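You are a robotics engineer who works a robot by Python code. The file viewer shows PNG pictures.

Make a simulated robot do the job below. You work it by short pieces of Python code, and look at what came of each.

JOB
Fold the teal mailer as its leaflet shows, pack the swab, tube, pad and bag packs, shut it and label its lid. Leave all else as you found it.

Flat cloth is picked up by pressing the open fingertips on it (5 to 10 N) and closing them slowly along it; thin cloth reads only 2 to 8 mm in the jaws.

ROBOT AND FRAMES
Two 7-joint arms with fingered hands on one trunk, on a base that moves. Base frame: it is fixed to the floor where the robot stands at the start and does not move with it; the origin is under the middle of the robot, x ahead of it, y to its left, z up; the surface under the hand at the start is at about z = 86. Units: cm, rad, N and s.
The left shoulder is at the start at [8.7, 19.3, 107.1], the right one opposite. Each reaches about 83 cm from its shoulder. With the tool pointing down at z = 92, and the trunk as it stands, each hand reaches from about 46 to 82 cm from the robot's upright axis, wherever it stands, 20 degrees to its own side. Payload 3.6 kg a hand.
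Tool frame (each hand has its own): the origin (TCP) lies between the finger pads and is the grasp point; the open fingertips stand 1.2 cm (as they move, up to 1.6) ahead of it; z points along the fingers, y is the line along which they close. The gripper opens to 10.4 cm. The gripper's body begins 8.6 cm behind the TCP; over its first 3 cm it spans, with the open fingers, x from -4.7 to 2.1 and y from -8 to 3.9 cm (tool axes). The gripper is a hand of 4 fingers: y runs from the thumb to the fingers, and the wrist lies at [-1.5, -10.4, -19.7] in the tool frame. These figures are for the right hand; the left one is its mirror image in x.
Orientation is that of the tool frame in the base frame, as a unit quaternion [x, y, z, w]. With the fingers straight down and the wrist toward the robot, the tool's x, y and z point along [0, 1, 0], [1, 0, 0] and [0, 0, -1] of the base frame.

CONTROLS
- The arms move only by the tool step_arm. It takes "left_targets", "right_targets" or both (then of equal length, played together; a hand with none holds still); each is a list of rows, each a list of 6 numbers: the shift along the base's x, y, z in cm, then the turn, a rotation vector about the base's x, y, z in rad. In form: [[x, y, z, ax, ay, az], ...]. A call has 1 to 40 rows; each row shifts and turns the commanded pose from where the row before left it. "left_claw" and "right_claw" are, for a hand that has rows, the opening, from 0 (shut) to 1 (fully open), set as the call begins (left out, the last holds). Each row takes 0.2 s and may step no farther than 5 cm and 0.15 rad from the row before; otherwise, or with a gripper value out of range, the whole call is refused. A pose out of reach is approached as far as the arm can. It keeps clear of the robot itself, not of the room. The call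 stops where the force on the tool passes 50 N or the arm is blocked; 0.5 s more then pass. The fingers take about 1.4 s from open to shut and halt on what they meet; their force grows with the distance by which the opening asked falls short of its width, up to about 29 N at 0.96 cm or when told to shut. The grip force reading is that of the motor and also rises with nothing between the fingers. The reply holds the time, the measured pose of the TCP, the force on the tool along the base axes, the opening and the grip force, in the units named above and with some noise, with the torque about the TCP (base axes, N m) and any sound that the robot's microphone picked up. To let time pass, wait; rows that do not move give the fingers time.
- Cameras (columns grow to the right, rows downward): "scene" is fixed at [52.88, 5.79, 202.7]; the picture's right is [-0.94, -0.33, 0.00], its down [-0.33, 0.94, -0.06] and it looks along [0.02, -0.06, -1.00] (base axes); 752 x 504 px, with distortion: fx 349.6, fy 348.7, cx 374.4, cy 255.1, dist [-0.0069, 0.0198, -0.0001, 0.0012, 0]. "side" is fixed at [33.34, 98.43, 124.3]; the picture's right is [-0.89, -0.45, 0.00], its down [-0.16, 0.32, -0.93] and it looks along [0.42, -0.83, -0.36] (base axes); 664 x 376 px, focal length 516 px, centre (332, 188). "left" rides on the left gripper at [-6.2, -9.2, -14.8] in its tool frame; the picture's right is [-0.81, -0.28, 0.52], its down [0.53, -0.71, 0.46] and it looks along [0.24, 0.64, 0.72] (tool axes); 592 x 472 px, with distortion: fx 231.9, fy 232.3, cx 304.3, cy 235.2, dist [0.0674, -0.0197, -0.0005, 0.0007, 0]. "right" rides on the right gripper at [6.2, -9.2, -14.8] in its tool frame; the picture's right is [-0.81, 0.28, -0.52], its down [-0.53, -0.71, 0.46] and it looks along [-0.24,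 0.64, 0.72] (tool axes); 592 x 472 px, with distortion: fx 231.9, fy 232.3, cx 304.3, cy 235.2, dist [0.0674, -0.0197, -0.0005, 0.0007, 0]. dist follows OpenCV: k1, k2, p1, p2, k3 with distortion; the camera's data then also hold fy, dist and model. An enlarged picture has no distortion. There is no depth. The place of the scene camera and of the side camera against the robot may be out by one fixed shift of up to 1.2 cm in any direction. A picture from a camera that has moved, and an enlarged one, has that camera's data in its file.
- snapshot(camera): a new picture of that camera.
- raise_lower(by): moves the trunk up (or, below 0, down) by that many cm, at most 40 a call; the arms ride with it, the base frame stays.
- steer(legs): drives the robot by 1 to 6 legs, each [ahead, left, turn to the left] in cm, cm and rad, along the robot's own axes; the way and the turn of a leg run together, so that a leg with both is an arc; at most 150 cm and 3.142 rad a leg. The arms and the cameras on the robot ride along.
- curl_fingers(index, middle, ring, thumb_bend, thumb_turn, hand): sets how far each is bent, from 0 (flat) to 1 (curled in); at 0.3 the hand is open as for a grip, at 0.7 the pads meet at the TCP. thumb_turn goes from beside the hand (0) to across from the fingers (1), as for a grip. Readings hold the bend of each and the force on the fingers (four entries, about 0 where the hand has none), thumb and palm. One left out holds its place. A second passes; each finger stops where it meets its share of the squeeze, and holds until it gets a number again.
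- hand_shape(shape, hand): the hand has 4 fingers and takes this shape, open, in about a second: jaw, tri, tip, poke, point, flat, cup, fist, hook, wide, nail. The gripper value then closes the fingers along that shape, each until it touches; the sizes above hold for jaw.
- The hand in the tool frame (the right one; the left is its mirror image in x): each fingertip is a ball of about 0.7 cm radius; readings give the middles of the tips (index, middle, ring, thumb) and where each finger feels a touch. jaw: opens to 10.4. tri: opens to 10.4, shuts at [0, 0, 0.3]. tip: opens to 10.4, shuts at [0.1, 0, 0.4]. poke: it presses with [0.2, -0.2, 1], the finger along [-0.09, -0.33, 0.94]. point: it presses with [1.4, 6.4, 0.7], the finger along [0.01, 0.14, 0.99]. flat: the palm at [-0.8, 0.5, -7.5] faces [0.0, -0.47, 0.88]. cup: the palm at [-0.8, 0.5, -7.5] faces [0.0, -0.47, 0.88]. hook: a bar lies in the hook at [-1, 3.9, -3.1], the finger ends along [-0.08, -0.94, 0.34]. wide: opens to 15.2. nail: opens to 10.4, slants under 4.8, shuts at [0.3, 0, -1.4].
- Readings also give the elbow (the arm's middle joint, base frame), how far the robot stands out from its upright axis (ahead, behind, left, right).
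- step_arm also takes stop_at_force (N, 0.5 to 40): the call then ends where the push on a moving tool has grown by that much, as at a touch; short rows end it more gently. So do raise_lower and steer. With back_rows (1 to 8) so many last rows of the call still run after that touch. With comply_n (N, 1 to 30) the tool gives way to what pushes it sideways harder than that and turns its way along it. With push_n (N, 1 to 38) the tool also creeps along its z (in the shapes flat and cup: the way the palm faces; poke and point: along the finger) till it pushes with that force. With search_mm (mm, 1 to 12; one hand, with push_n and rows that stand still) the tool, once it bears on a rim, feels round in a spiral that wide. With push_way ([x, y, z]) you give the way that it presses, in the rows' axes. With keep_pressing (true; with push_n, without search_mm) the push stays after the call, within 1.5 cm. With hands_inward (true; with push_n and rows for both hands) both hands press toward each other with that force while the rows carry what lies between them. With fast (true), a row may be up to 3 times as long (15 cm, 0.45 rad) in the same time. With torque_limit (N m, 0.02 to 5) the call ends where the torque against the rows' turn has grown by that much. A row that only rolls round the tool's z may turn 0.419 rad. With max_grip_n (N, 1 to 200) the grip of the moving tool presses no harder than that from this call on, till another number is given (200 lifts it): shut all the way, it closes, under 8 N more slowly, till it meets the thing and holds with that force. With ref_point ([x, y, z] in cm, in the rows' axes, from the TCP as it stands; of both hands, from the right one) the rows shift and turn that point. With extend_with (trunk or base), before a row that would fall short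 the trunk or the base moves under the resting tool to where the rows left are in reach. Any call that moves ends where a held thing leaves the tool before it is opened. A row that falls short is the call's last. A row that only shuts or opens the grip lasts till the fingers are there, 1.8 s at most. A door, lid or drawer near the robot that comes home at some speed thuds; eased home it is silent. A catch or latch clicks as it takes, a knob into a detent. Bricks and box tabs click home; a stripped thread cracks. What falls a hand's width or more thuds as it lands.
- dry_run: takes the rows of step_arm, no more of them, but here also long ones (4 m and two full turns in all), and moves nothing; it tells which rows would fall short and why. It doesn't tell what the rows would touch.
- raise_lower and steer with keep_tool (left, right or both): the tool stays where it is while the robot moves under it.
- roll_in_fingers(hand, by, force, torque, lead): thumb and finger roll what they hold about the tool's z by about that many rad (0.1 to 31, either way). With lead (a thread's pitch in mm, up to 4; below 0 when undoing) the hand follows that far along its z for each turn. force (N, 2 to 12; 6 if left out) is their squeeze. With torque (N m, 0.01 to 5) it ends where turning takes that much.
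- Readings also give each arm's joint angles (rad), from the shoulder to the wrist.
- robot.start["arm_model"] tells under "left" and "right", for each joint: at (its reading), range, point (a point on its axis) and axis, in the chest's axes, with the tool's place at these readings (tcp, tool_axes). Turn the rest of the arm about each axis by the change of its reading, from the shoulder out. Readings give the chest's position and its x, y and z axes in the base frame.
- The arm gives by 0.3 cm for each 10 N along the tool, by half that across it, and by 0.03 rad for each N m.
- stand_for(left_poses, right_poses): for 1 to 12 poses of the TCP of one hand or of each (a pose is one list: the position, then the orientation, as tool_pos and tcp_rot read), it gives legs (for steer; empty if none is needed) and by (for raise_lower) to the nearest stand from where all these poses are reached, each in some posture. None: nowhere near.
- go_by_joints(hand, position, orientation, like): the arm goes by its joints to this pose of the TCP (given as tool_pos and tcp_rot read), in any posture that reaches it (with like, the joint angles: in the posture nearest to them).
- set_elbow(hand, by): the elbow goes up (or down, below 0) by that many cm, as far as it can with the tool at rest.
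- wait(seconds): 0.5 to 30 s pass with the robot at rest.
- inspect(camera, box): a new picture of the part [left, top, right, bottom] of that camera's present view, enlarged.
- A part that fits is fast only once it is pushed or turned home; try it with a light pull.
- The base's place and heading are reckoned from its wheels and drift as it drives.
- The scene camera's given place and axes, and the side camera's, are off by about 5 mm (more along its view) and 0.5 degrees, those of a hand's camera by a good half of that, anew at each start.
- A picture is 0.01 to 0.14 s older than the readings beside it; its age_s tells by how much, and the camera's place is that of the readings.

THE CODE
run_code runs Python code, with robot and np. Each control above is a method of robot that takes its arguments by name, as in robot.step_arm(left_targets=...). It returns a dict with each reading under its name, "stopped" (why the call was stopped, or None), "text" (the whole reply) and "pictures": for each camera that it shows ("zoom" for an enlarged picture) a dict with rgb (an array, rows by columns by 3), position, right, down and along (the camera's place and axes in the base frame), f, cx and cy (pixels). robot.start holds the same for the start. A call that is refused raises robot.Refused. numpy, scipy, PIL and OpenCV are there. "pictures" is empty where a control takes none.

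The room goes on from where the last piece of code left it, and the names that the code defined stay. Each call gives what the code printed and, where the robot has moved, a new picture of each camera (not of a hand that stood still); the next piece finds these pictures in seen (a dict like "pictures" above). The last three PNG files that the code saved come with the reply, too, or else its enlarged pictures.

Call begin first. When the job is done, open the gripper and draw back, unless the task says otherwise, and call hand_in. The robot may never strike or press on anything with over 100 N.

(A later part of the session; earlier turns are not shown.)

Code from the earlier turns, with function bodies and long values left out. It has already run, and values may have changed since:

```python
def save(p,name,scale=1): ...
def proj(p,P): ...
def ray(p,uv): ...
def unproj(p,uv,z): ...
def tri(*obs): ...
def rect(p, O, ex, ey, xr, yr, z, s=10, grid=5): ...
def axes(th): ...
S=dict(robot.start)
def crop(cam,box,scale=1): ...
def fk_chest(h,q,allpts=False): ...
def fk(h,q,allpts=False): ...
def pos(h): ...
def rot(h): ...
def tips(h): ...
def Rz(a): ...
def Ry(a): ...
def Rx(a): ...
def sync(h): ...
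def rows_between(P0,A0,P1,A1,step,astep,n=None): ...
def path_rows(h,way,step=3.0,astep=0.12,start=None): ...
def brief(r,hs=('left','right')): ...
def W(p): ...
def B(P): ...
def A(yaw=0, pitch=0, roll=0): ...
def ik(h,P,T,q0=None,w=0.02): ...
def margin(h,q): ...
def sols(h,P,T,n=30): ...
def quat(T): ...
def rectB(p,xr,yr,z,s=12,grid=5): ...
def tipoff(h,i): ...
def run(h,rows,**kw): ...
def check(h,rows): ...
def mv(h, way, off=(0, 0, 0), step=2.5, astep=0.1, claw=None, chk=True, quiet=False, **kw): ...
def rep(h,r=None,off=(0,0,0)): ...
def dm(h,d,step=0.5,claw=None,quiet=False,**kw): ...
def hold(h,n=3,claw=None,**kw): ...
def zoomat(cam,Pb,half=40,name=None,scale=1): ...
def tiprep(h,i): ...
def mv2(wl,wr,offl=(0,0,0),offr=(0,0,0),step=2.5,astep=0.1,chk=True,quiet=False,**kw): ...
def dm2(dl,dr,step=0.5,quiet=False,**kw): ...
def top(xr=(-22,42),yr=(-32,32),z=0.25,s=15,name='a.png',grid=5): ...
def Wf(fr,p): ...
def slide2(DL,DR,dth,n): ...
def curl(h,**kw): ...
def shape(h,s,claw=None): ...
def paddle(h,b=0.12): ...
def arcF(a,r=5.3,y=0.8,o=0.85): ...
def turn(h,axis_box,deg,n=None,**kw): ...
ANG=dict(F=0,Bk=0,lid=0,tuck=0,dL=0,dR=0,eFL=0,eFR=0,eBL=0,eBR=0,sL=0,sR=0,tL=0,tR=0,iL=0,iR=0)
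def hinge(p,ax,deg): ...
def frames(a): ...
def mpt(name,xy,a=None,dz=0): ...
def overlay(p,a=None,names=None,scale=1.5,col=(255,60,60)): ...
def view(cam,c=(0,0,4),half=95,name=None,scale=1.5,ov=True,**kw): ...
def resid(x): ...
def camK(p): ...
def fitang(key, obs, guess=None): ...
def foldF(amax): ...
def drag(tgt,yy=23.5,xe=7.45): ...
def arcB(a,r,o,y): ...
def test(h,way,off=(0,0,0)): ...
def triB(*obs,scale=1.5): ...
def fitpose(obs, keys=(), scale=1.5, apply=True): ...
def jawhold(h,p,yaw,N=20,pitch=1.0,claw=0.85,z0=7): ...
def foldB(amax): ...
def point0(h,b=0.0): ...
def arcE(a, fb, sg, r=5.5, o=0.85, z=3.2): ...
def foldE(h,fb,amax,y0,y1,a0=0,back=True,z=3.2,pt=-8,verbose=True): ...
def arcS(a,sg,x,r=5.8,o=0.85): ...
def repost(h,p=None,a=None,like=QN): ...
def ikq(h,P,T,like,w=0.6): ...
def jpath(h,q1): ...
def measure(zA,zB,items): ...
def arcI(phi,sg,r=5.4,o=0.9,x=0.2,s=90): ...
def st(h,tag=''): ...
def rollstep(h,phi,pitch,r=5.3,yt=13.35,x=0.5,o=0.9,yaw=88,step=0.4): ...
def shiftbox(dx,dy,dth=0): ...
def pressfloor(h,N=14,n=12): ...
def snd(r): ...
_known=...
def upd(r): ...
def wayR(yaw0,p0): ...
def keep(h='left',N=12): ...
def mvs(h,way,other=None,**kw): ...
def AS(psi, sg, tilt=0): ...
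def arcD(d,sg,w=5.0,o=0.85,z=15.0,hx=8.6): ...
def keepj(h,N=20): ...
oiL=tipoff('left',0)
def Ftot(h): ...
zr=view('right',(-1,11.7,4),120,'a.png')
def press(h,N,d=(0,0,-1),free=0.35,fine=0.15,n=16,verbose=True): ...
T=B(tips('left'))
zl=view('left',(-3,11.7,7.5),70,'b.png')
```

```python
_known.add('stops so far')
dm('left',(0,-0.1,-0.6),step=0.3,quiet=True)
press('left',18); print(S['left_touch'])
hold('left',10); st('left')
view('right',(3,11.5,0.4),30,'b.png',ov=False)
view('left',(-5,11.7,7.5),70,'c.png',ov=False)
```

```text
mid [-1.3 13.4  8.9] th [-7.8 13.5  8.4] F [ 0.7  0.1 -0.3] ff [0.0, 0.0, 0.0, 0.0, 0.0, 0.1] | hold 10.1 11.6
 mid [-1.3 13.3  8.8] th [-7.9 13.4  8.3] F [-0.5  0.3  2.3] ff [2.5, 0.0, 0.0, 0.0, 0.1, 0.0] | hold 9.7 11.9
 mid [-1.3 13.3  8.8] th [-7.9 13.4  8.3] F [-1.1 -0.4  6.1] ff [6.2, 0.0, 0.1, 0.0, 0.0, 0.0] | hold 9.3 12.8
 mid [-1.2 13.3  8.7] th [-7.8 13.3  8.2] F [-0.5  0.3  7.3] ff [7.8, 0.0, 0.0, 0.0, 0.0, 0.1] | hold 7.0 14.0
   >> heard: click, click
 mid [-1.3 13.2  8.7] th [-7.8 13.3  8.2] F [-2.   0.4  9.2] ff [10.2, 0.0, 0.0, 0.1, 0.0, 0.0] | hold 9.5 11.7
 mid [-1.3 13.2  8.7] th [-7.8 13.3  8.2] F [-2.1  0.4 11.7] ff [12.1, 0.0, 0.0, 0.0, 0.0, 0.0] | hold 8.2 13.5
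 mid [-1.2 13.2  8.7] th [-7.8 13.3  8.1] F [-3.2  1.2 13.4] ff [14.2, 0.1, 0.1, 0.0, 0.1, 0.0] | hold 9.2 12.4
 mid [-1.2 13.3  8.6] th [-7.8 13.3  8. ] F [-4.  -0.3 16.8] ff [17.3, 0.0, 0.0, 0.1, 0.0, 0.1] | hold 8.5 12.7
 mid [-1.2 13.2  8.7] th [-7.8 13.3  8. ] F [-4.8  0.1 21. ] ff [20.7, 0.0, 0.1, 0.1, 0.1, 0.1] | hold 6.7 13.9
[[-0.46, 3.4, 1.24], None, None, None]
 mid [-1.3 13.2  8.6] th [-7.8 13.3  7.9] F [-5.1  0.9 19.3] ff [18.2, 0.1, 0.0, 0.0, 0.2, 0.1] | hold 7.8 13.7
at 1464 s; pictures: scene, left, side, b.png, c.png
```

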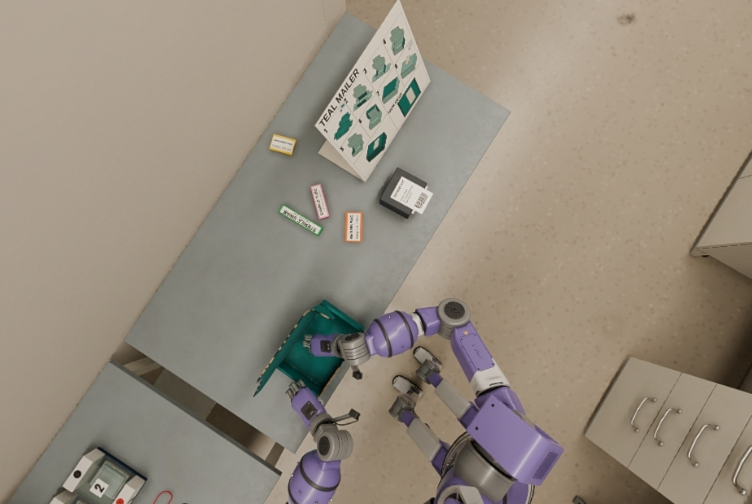

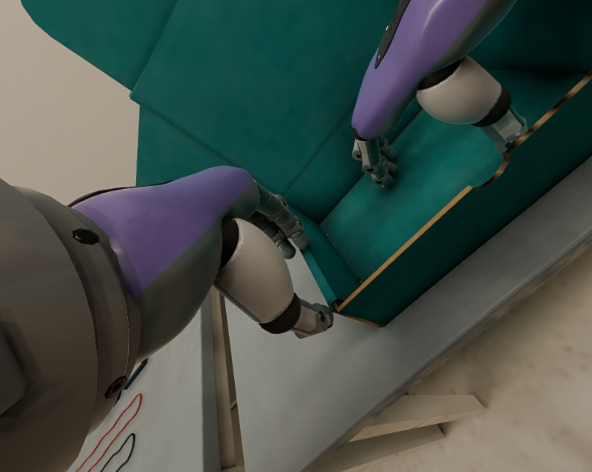

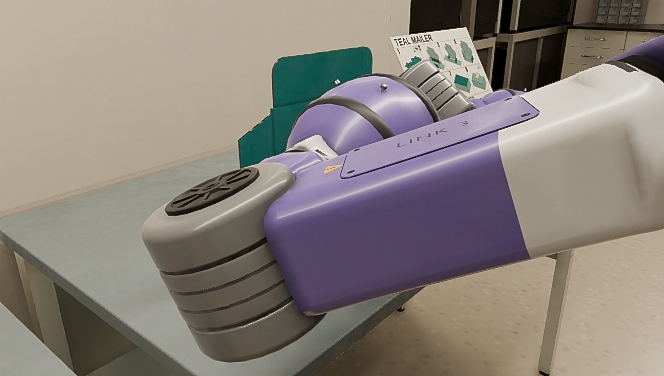

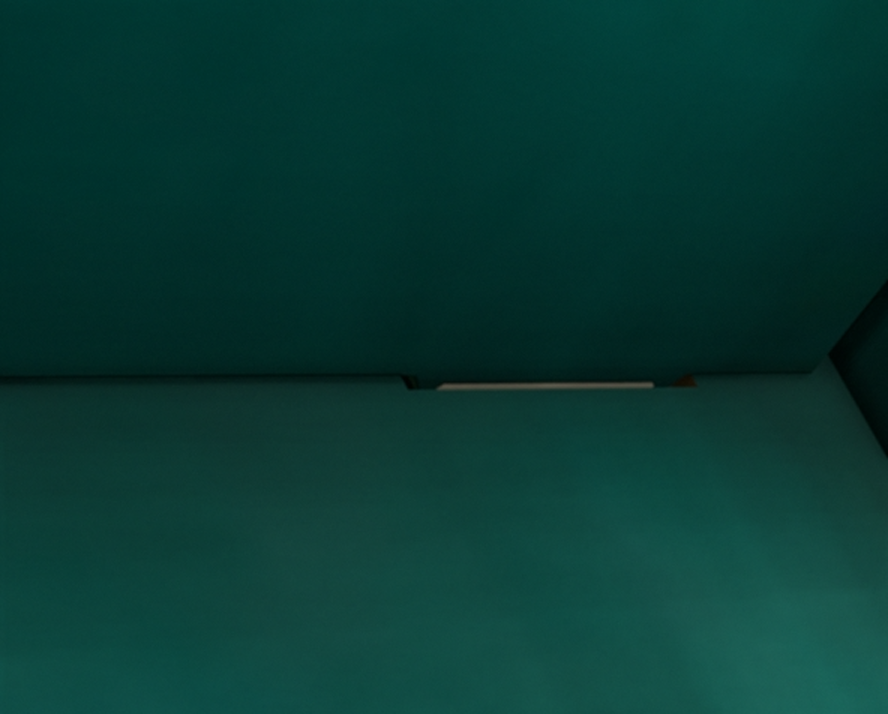

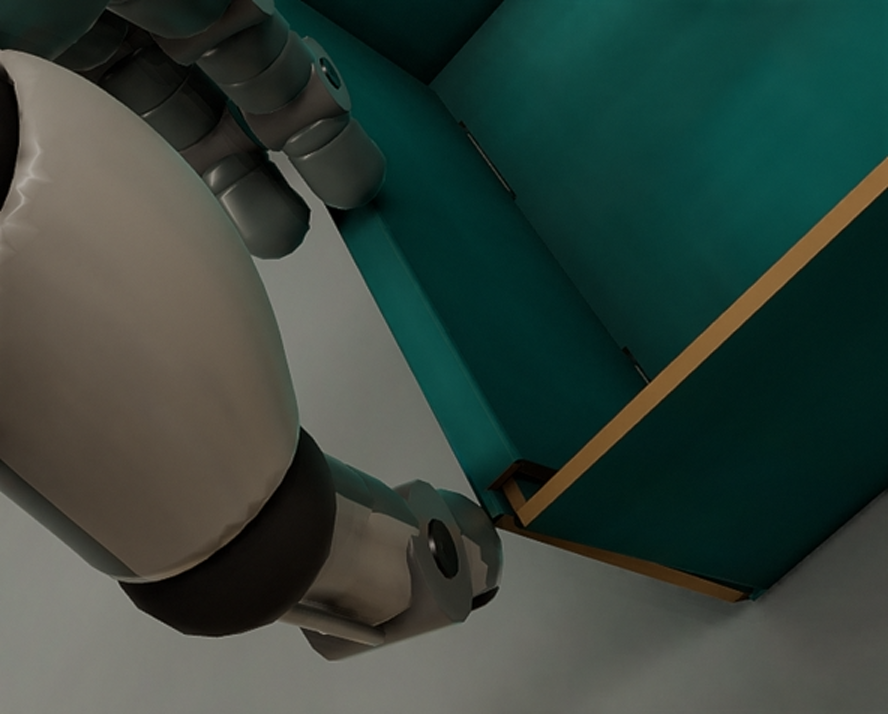

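```python
for i in range(4):
    upd(robot.wait(seconds=30)); st('left')
view('right',(3,11.5,0.4),20,'a.png',ov=False)
for i in range(8):
    dm('left',(0,0,0.15),step=0.15,quiet=True); st('left')
    if sum(S['left_finger forces'])<0.5: break
dm('left',(0,0,0.6),step=0.3,quiet=True)
view('right',(3,11.5,0.4),20,'b.png',ov=False)
upd(robot.wait(seconds=30))
view('right',(3,11.5,0.4),20,'c.png',ov=False)
```

```text
mid [-1.2 13.2  8.6] th [-7.8 13.3  7.9] F [-3.7  0.4 18.8] ff [18.2, 0.1, 0.0, 0.1, 0.5, 0.0] | hold 5.3 15.6
 mid [-1.3 13.1  8.5] th [-7.9 13.2  7.8] F [-3.3  0.4 19.1] ff [17.4, 0.0, 0.0, 0.1, 1.0, 0.1] | hold 8.3 12.6
 mid [-1.3 13.1  8.4] th [-7.8 13.2  7.8] F [-2.  -1.4 18. ] ff [16.8, 0.0, 0.0, 0.0, 1.1, 0.0] | hold 7.8 13.7
 mid [-1.2 13.1  8.4] th [-7.8 13.2  7.8] F [-1.1 -0.9 17.9] ff [16.9, 0.0, 0.0, 0.0, 1.1, 0.0] | hold 7.6 13.9
 mid [-1.3 13.1  8.5] th [-7.8 13.2  7.8] F [-0.6 -0.4 17.2] ff [15.8, 0.1, 0.0, 0.1, 0.9, 0.0] | hold 7.6 13.7
 mid [-1.2 13.3  8.6] th [-7.8 13.3  8. ] F [-0.4 -0.6 13.1] ff [12.8, 0.0, 0.0, 0.0, 1.1, 0.1] | hold 8.4 13.0
 mid [-1.2 13.3  8.6] th [-7.8 13.3  8. ] F [-0.4 -1.8 10.1] ff [10.0, 0.0, 0.1, 0.0, 0.4, 0.0] | hold 8.5 13.0
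 mid [-1.2 13.3  8.6] th [-7.9 13.3  8. ] F [ 0.5 -1.6  7. ] ff [7.9, 0.0, 0.0, 0.0, 0.3, 0.1] | hold 8.9 13.0
 mid [-1.2 13.3  8.6] th [-7.8 13.3  8.1] F [ 0.6 -2.4  4.6] ff [5.0, 0.0, 0.0, 0.1, 0.1, 0.0] | hold 6.9 14.5
 mid [-1.3 13.3  8.6] th [-7.9 13.3  8.1] F [ 0.8 -1.8  2.1] ff [3.0, 0.1, 0.0, 0.1, 0.0, 0.1] | hold 7.8 13.9
 mid [-1.3 13.3  8.7] th [-7.9 13.3  8.1] F [ 0.1 -0.7  2.3] ff [2.3, 0.0, 0.0, 0.0, 0.0, 0.0] | hold 10.1 12.6
 mid [-1.4 13.4  8.7] th [-8.1 13.4  8.2] F [ 0.3 -0.6 -0.2] ff [0.0, 0.1, 0.0, 0.0, 0.0, 0.1] | hold 8.5 13.7
at 1620 s; pictures: scene, left, side, a.png, b.png, c.png
```

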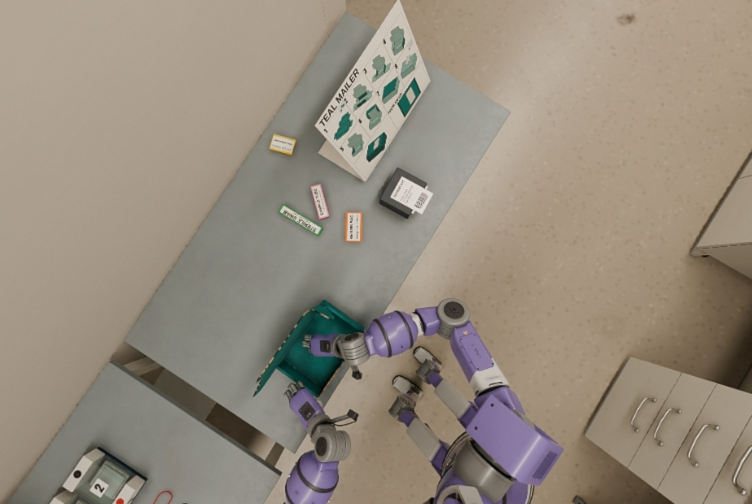

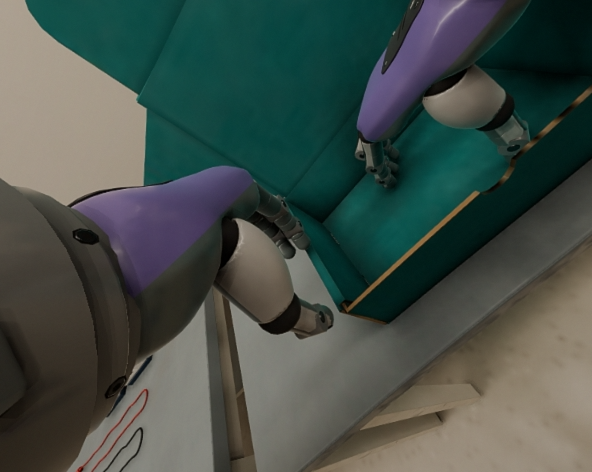

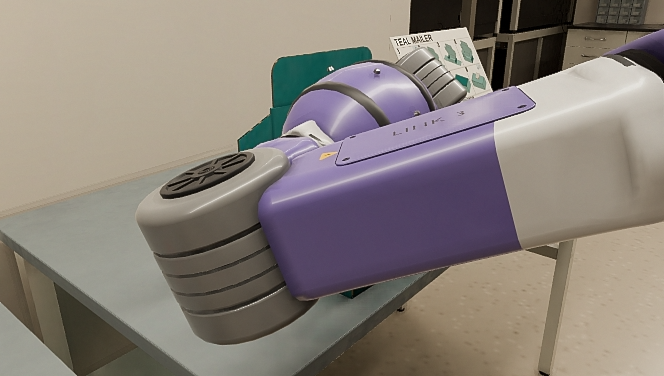

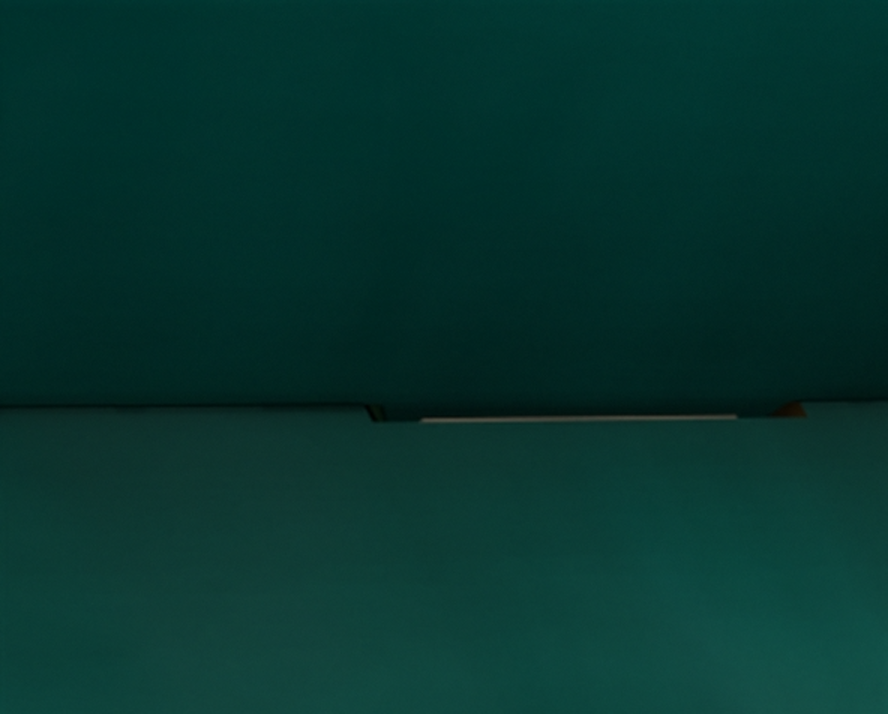

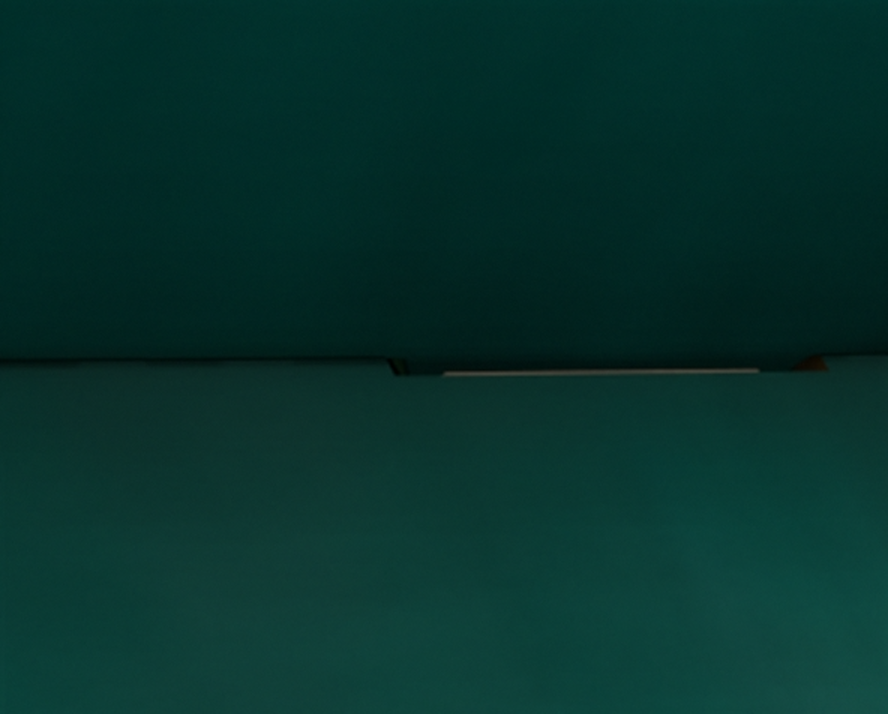

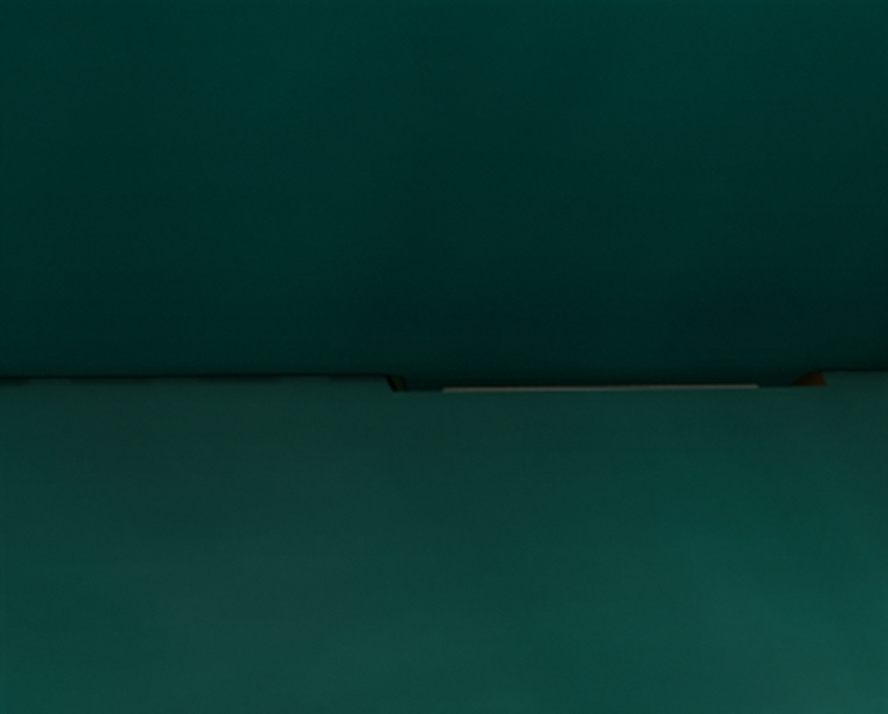

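```python
keepj('right',22)
o6L=np.array([1.1,3.8,0.4])
dm('left',(0,0,3),step=1,quiet=True)
w=[((-2,19,16),A(-40,20)),((6,26,16),AS(15,1,30)),((11.2,22,15),AS(5,1,15)),((11.0,16.3,14.5),None)]
test('left',w+[(arcD(d,1),AS(5+d*0.1,1,15)) for d in (0,30,60,90,115)],o6L)
mv('left',w,off=o6L,step=1.8,claw=0.6)
keepj('right',22); print(B(tips('left')).round(1), S['left_joint angles'])
zs=view('scene',(5,10,10),50,'b.png')
zl=view('left',(7,14,14),170,'a.png')
```

```text
left every row is in reach
  left pt [10.88 16.14 14.58] F [-0.9 -0.7  0.5] ff [0.0, 0.1, 0.0, 0.1, 0.0, 0.0] w 6.12 
[[10.9 15.7 16.2]
 [10.9 16.2 14.6]
 [10.8 17.  13.1]
 [ 3.2 15.3 15.7]] [1.19, 1.016, -0.93, 1.653, 2.236, -0.314, 0.307]
at 1627 s; pictures: scene, left, side, b.png, a.png
```

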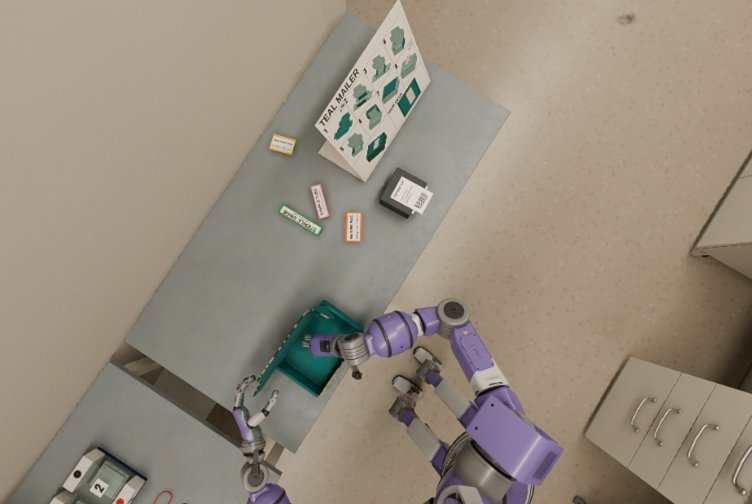

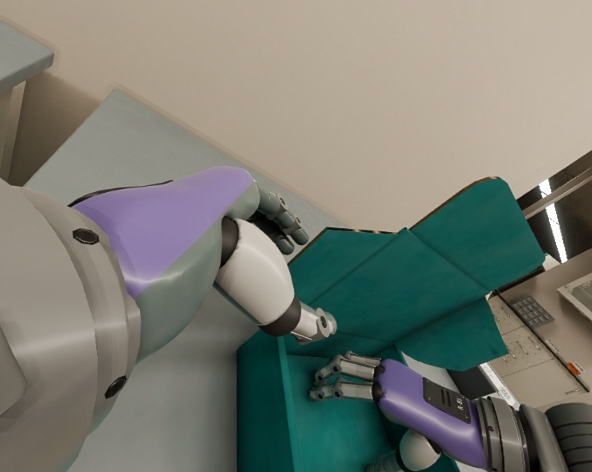

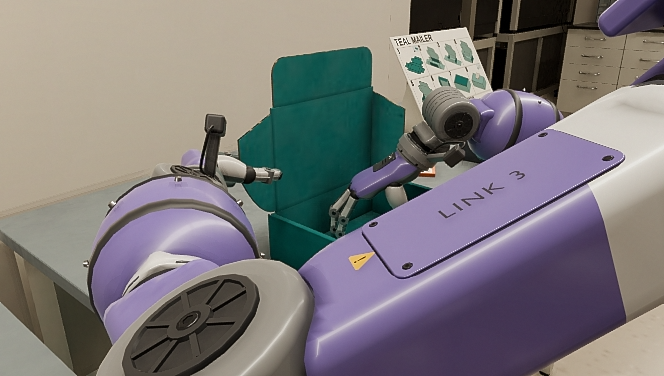

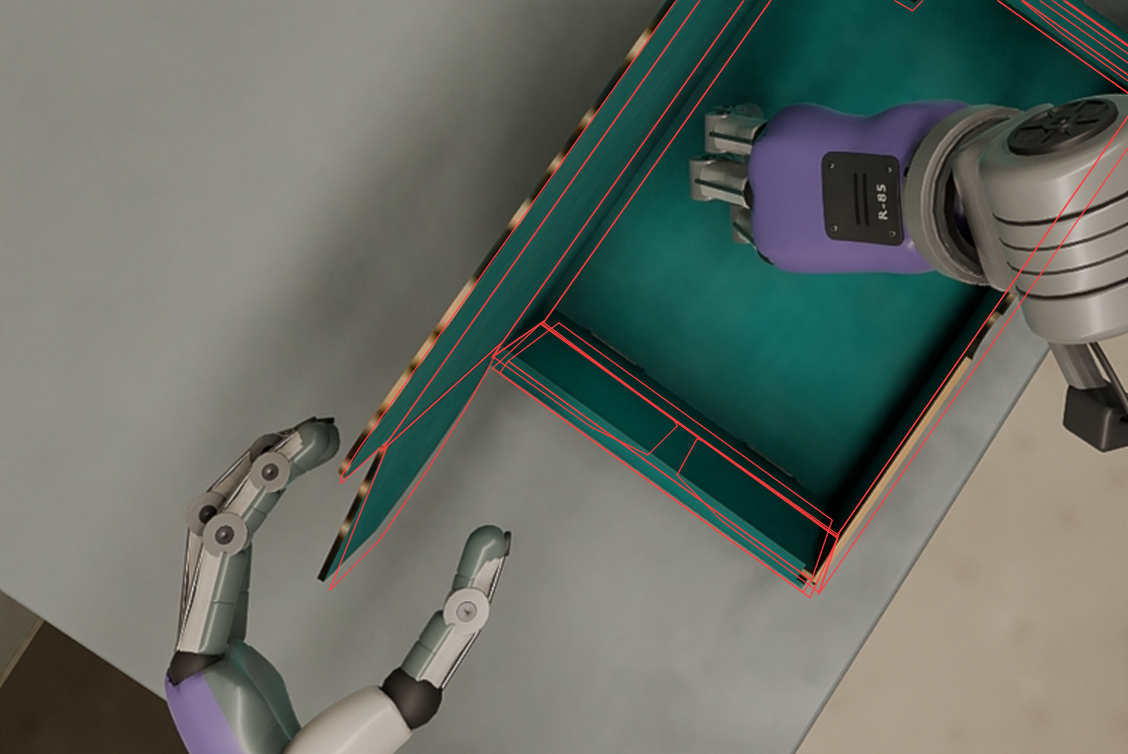

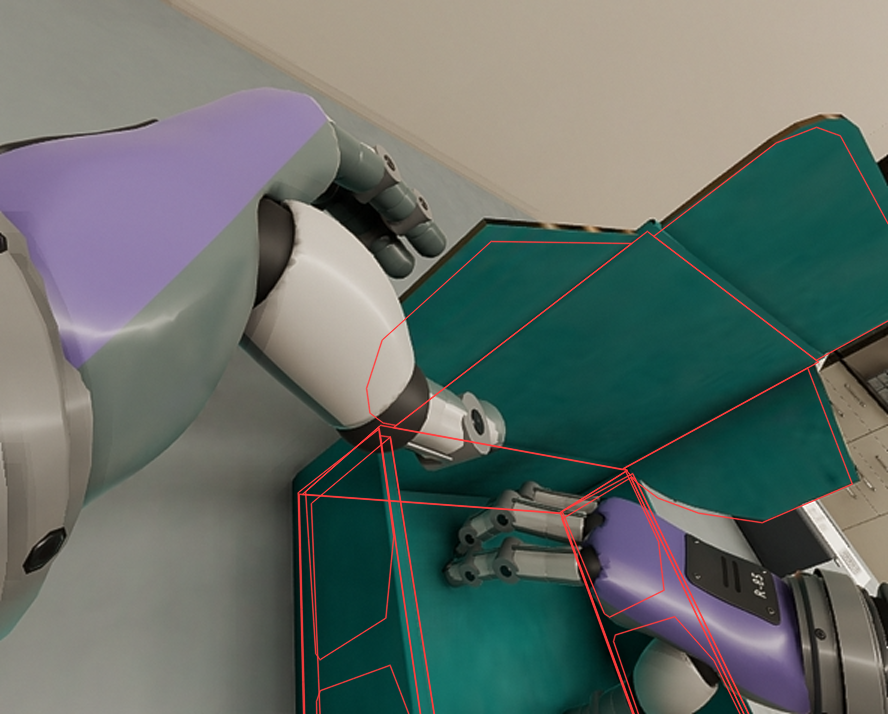

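```python
for d,w in ((5,5.2),(18,5.2),(32,5.2),(46,5.2),(58,5.3),(68,5.5),(76,5.7),(84,5.7),(92,5.6),(100,5.4)):
    mv('left',[(arcD(d,1,w,z=14.3,hx=8.5),AS(5+d*0.1,1,15))],off=o6L,step=0.45,astep=0.04,quiet=True); st('left',str(d)); keepj('right',22)
    if sum(S['left_finger forces'])>8: break
zs=view('scene',(3,0,10),60,'b.png',ov=False)
```

```text
5 mid [ 9.  16.3 14.4] th [ 1.3 15.4 15.4] F [-0.4  0.2 -0.8] ff [0.1, 0.1, 0.1, 0.1, 0.1, 0.0] | hold 10.6 12.5
18 mid [ 7.8 16.4 14.3] th [ 0.1 15.3 15.4] F [-0.1 -0.4  0.3] ff [0.1, 0.3, 0.0, 0.1, 0.1, 0.0] | hold 8.0 14.5
32 mid [ 6.4 16.2 14.4] th [-1.3 14.9 15.5] F [ 1.4  1.5 -0.3] ff [0.3, 1.0, 0.4, 0.0, 0.0, 0.0] | hold 10.9 12.2
46 mid [ 5.5 15.7 14.2] th [-2.2 14.2 15.3] F [1.7 2.6 0.9] ff [0.6, 1.9, 0.4, 0.1, 0.1, 0.0] | hold 8.9 13.9
58 mid [ 4.4 14.7 14.4] th [-3.1 13.1 15.4] F [ 2.8  3.3 -1.8] ff [1.9, 1.8, 0.0, 0.0, 0.0, 0.1] | hold 8.9 13.6
68 mid [ 3.6 14.  14.2] th [-3.8 12.2 15.3] F [ 2.4  2.4 -0.4] ff [2.5, 1.4, 0.1, 0.0, 0.1, 0.0] | hold 8.9 13.7
76 mid [ 3.4 13.4 14.4] th [-4.  11.5 15.5] F [ 1.7  3.2 -0.7] ff [3.8, 0.3, 0.0, 0.0, 0.1, 0.0] | hold 9.2 13.1
84 mid [ 2.6 12.6 14.4] th [-4.8 10.7 15.4] F [1.2 2.5 0. ] ff [2.6, 0.0, 0.1, 0.0, 0.1, 0.1] | hold 9.8 12.7
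92 mid [ 2.9 11.6 14.5] th [-4.4  9.6 15.5] F [ 0.   0.9 -0.2] ff [2.3, 0.0, 0.0, 0.0, 0.1, 0.0] | hold 8.8 14.4
100 mid [ 2.7 11.2 14.3] th [-4.6  9.1 15.3] F [0.1 2.7 0.9] ff [2.3, 0.0, 0.1, 0.1, 0.1, 0.0] | hold 7.7 14.7
at 1638 s; pictures: scene, left, side, b.png
```

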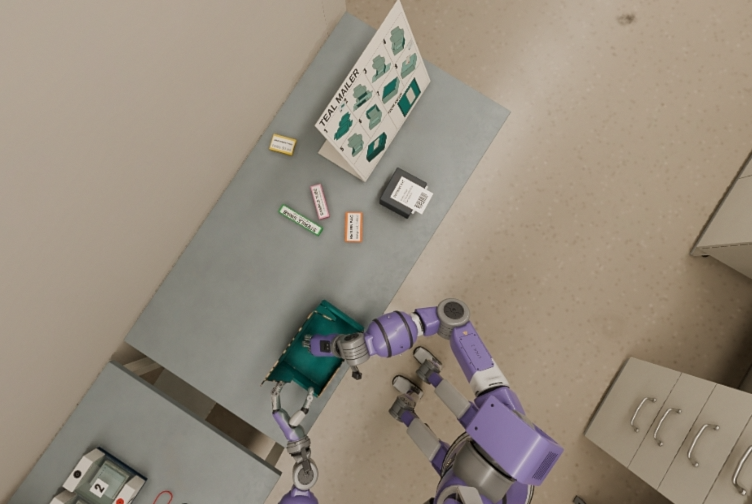

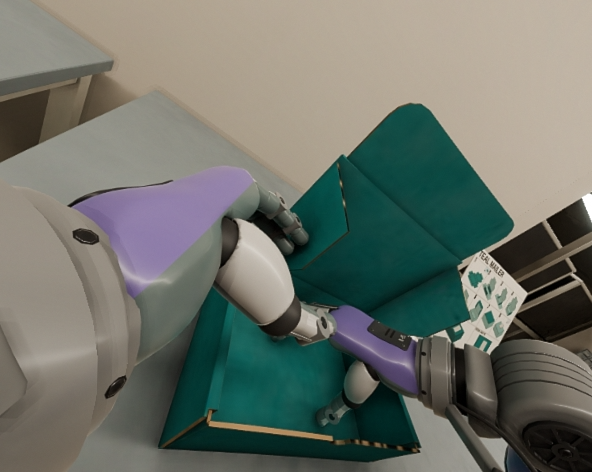

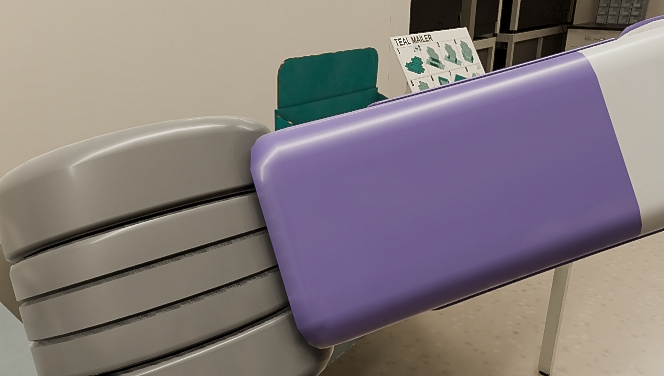

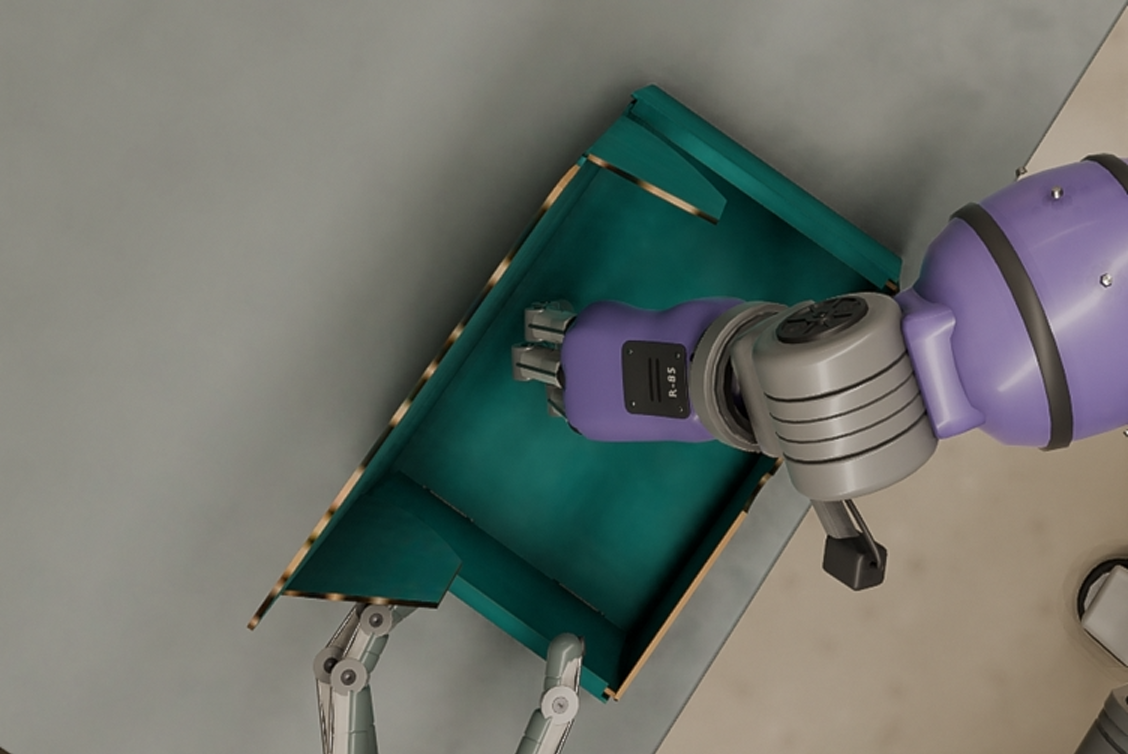

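```python
dm('left',(0.3,-0.7,0),step=0.3,quiet=True); st('left'); hold('left',10)
dm('left',(0,5.5,0),step=0.6,quiet=True)
mv('left',[((-2,21,16),None),((-6,22,18),A(-45,15))],off=o6L,step=1.8)
ANG.update(dL=86,dR=84)
dm('right',(0,0,2),step=0.5,quiet=True)
mv('right',[((-1,-1,11),None),((-5,-3,18),A(25,10)),((-4,-4,30),A(10,15))],step=1.8)
zr=view('right',(5,0,17),230,'a.png')
zl=view('left',(3,0,12),230,'c.png')
zs=view('scene',(3,0,10),60,'b.png')
```

```text
mid [ 3.1 10.3 14.3] th [-4.3  8.2 15.3] F [-0.5  2.7  0.7] ff [2.1, 0.0, 0.1, 0.1, 0.1, 0.1] | hold 10.3 13.3
  left pt [-5.94 22.01 18.16] F [-0.8 -1.1  0.2] ff [0.0, 0.0, 0.0, 0.1, 0.0, 0.0] w 6.28 
  right pt [-3.69 -4.27 30.08] F [-0.3 -0.3 -0.4] ff [0.0, 0.0, 0.0, 0.0, 0.0, 0.0] w 8.95
at 1655 s; pictures: scene, right, left, side, a.png, c.png, b.png
```

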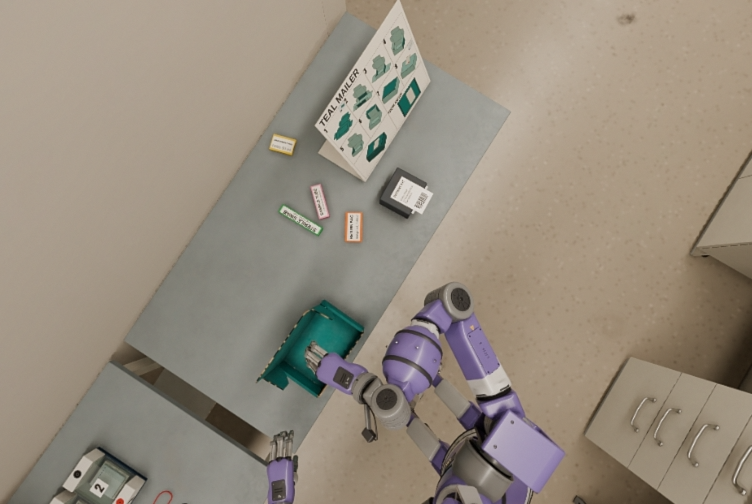

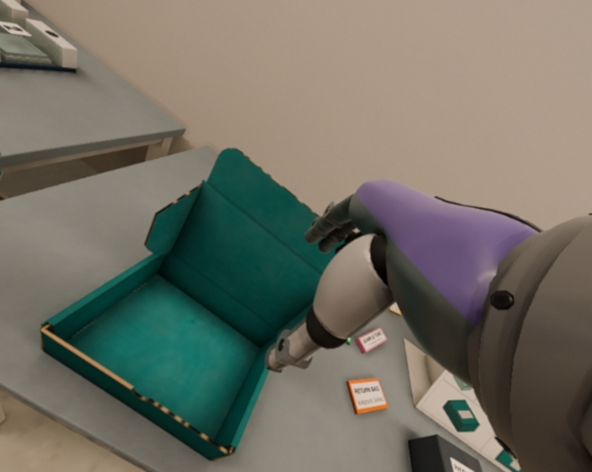

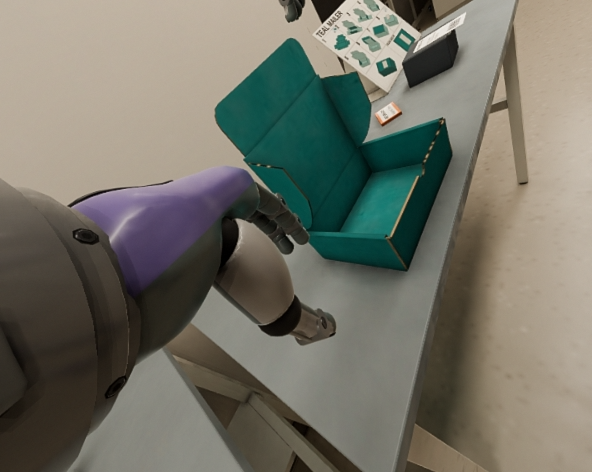

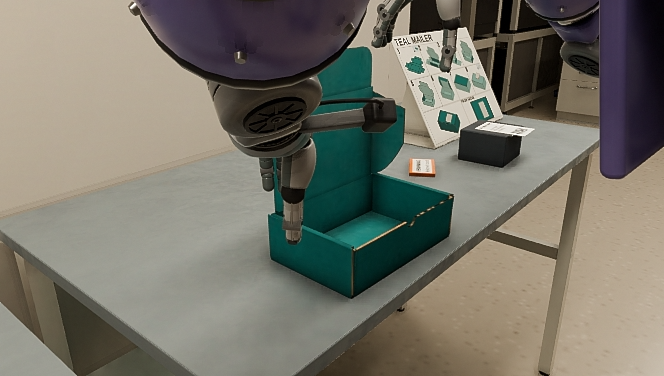

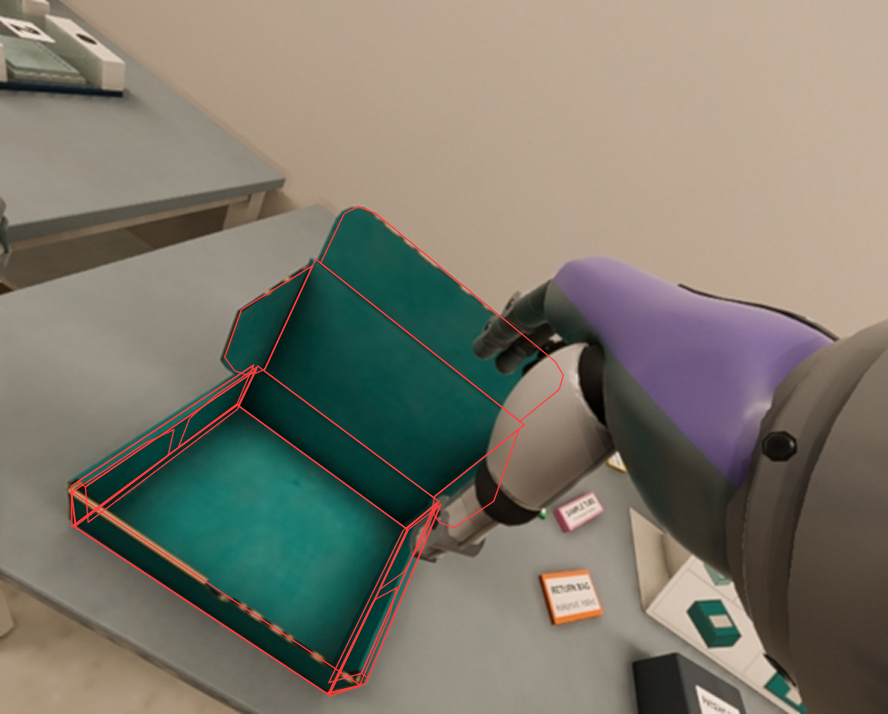

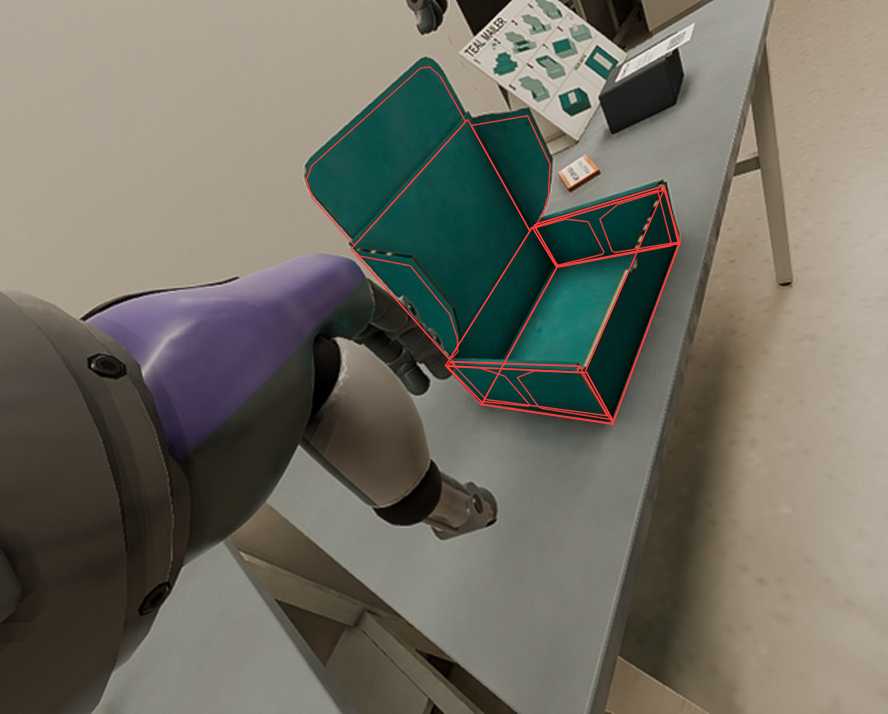

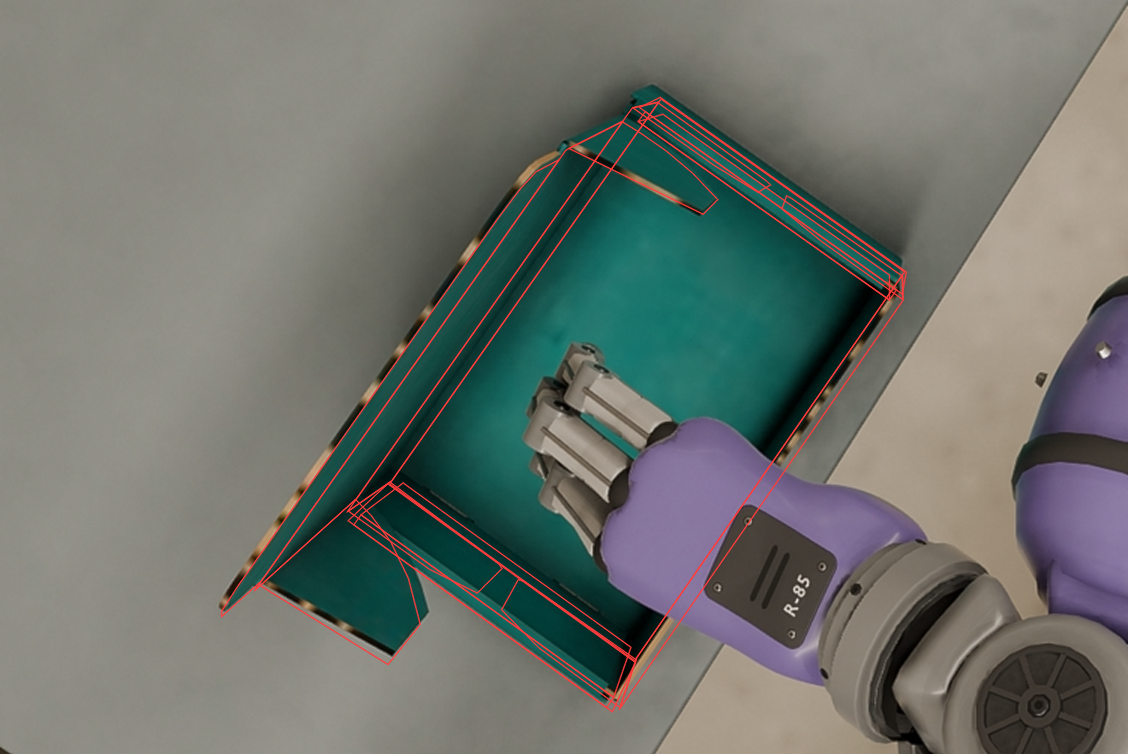

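```python
H1=mpt('tuck',(30.52,0)); print(H1, mpt('tuck',(37.17,0)))
def arcT(tau,r=5.0,y=-1.0):
    t=np.radians(tau); return (H1[0]-r*np.sin(t),y,H1[2]+r*np.cos(t))
w=[((0,-1,34),A(0,22)),((7.0,-1,33),None),(arcT(0),None)]+[(arcT(t),A(0,22+0.53*t)) for t in (20,40,60,80,100)]
test('right',w)
mv('right',w[:3],step=1.5,claw=0.5)
print(B(tips('right')).round(1))
zl=view('left',(8,-1,27),60,'c.png',ov=False)
zr=view('right',(8,-1,26),100,'a.png')
```

```text
[ 8.24681888  0.         22.76013265] [ 8.24681888  0.         29.41013265]
right every row is in reach
  right pt [ 8.18 -0.83 27.81] F [ 0.4  0.3 -0.3] ff [0.1, 0.1, 0.1, 0.0, 0.1, 0.0] w 5.07 
[[11.4 -0.2 28.7]
 [11.4 -1.9 28.7]
 [11.2 -3.5 29. ]
 [ 5.1 -0.9 26.3]]
at 1658 s; pictures: scene, right, side, c.png, a.png
```

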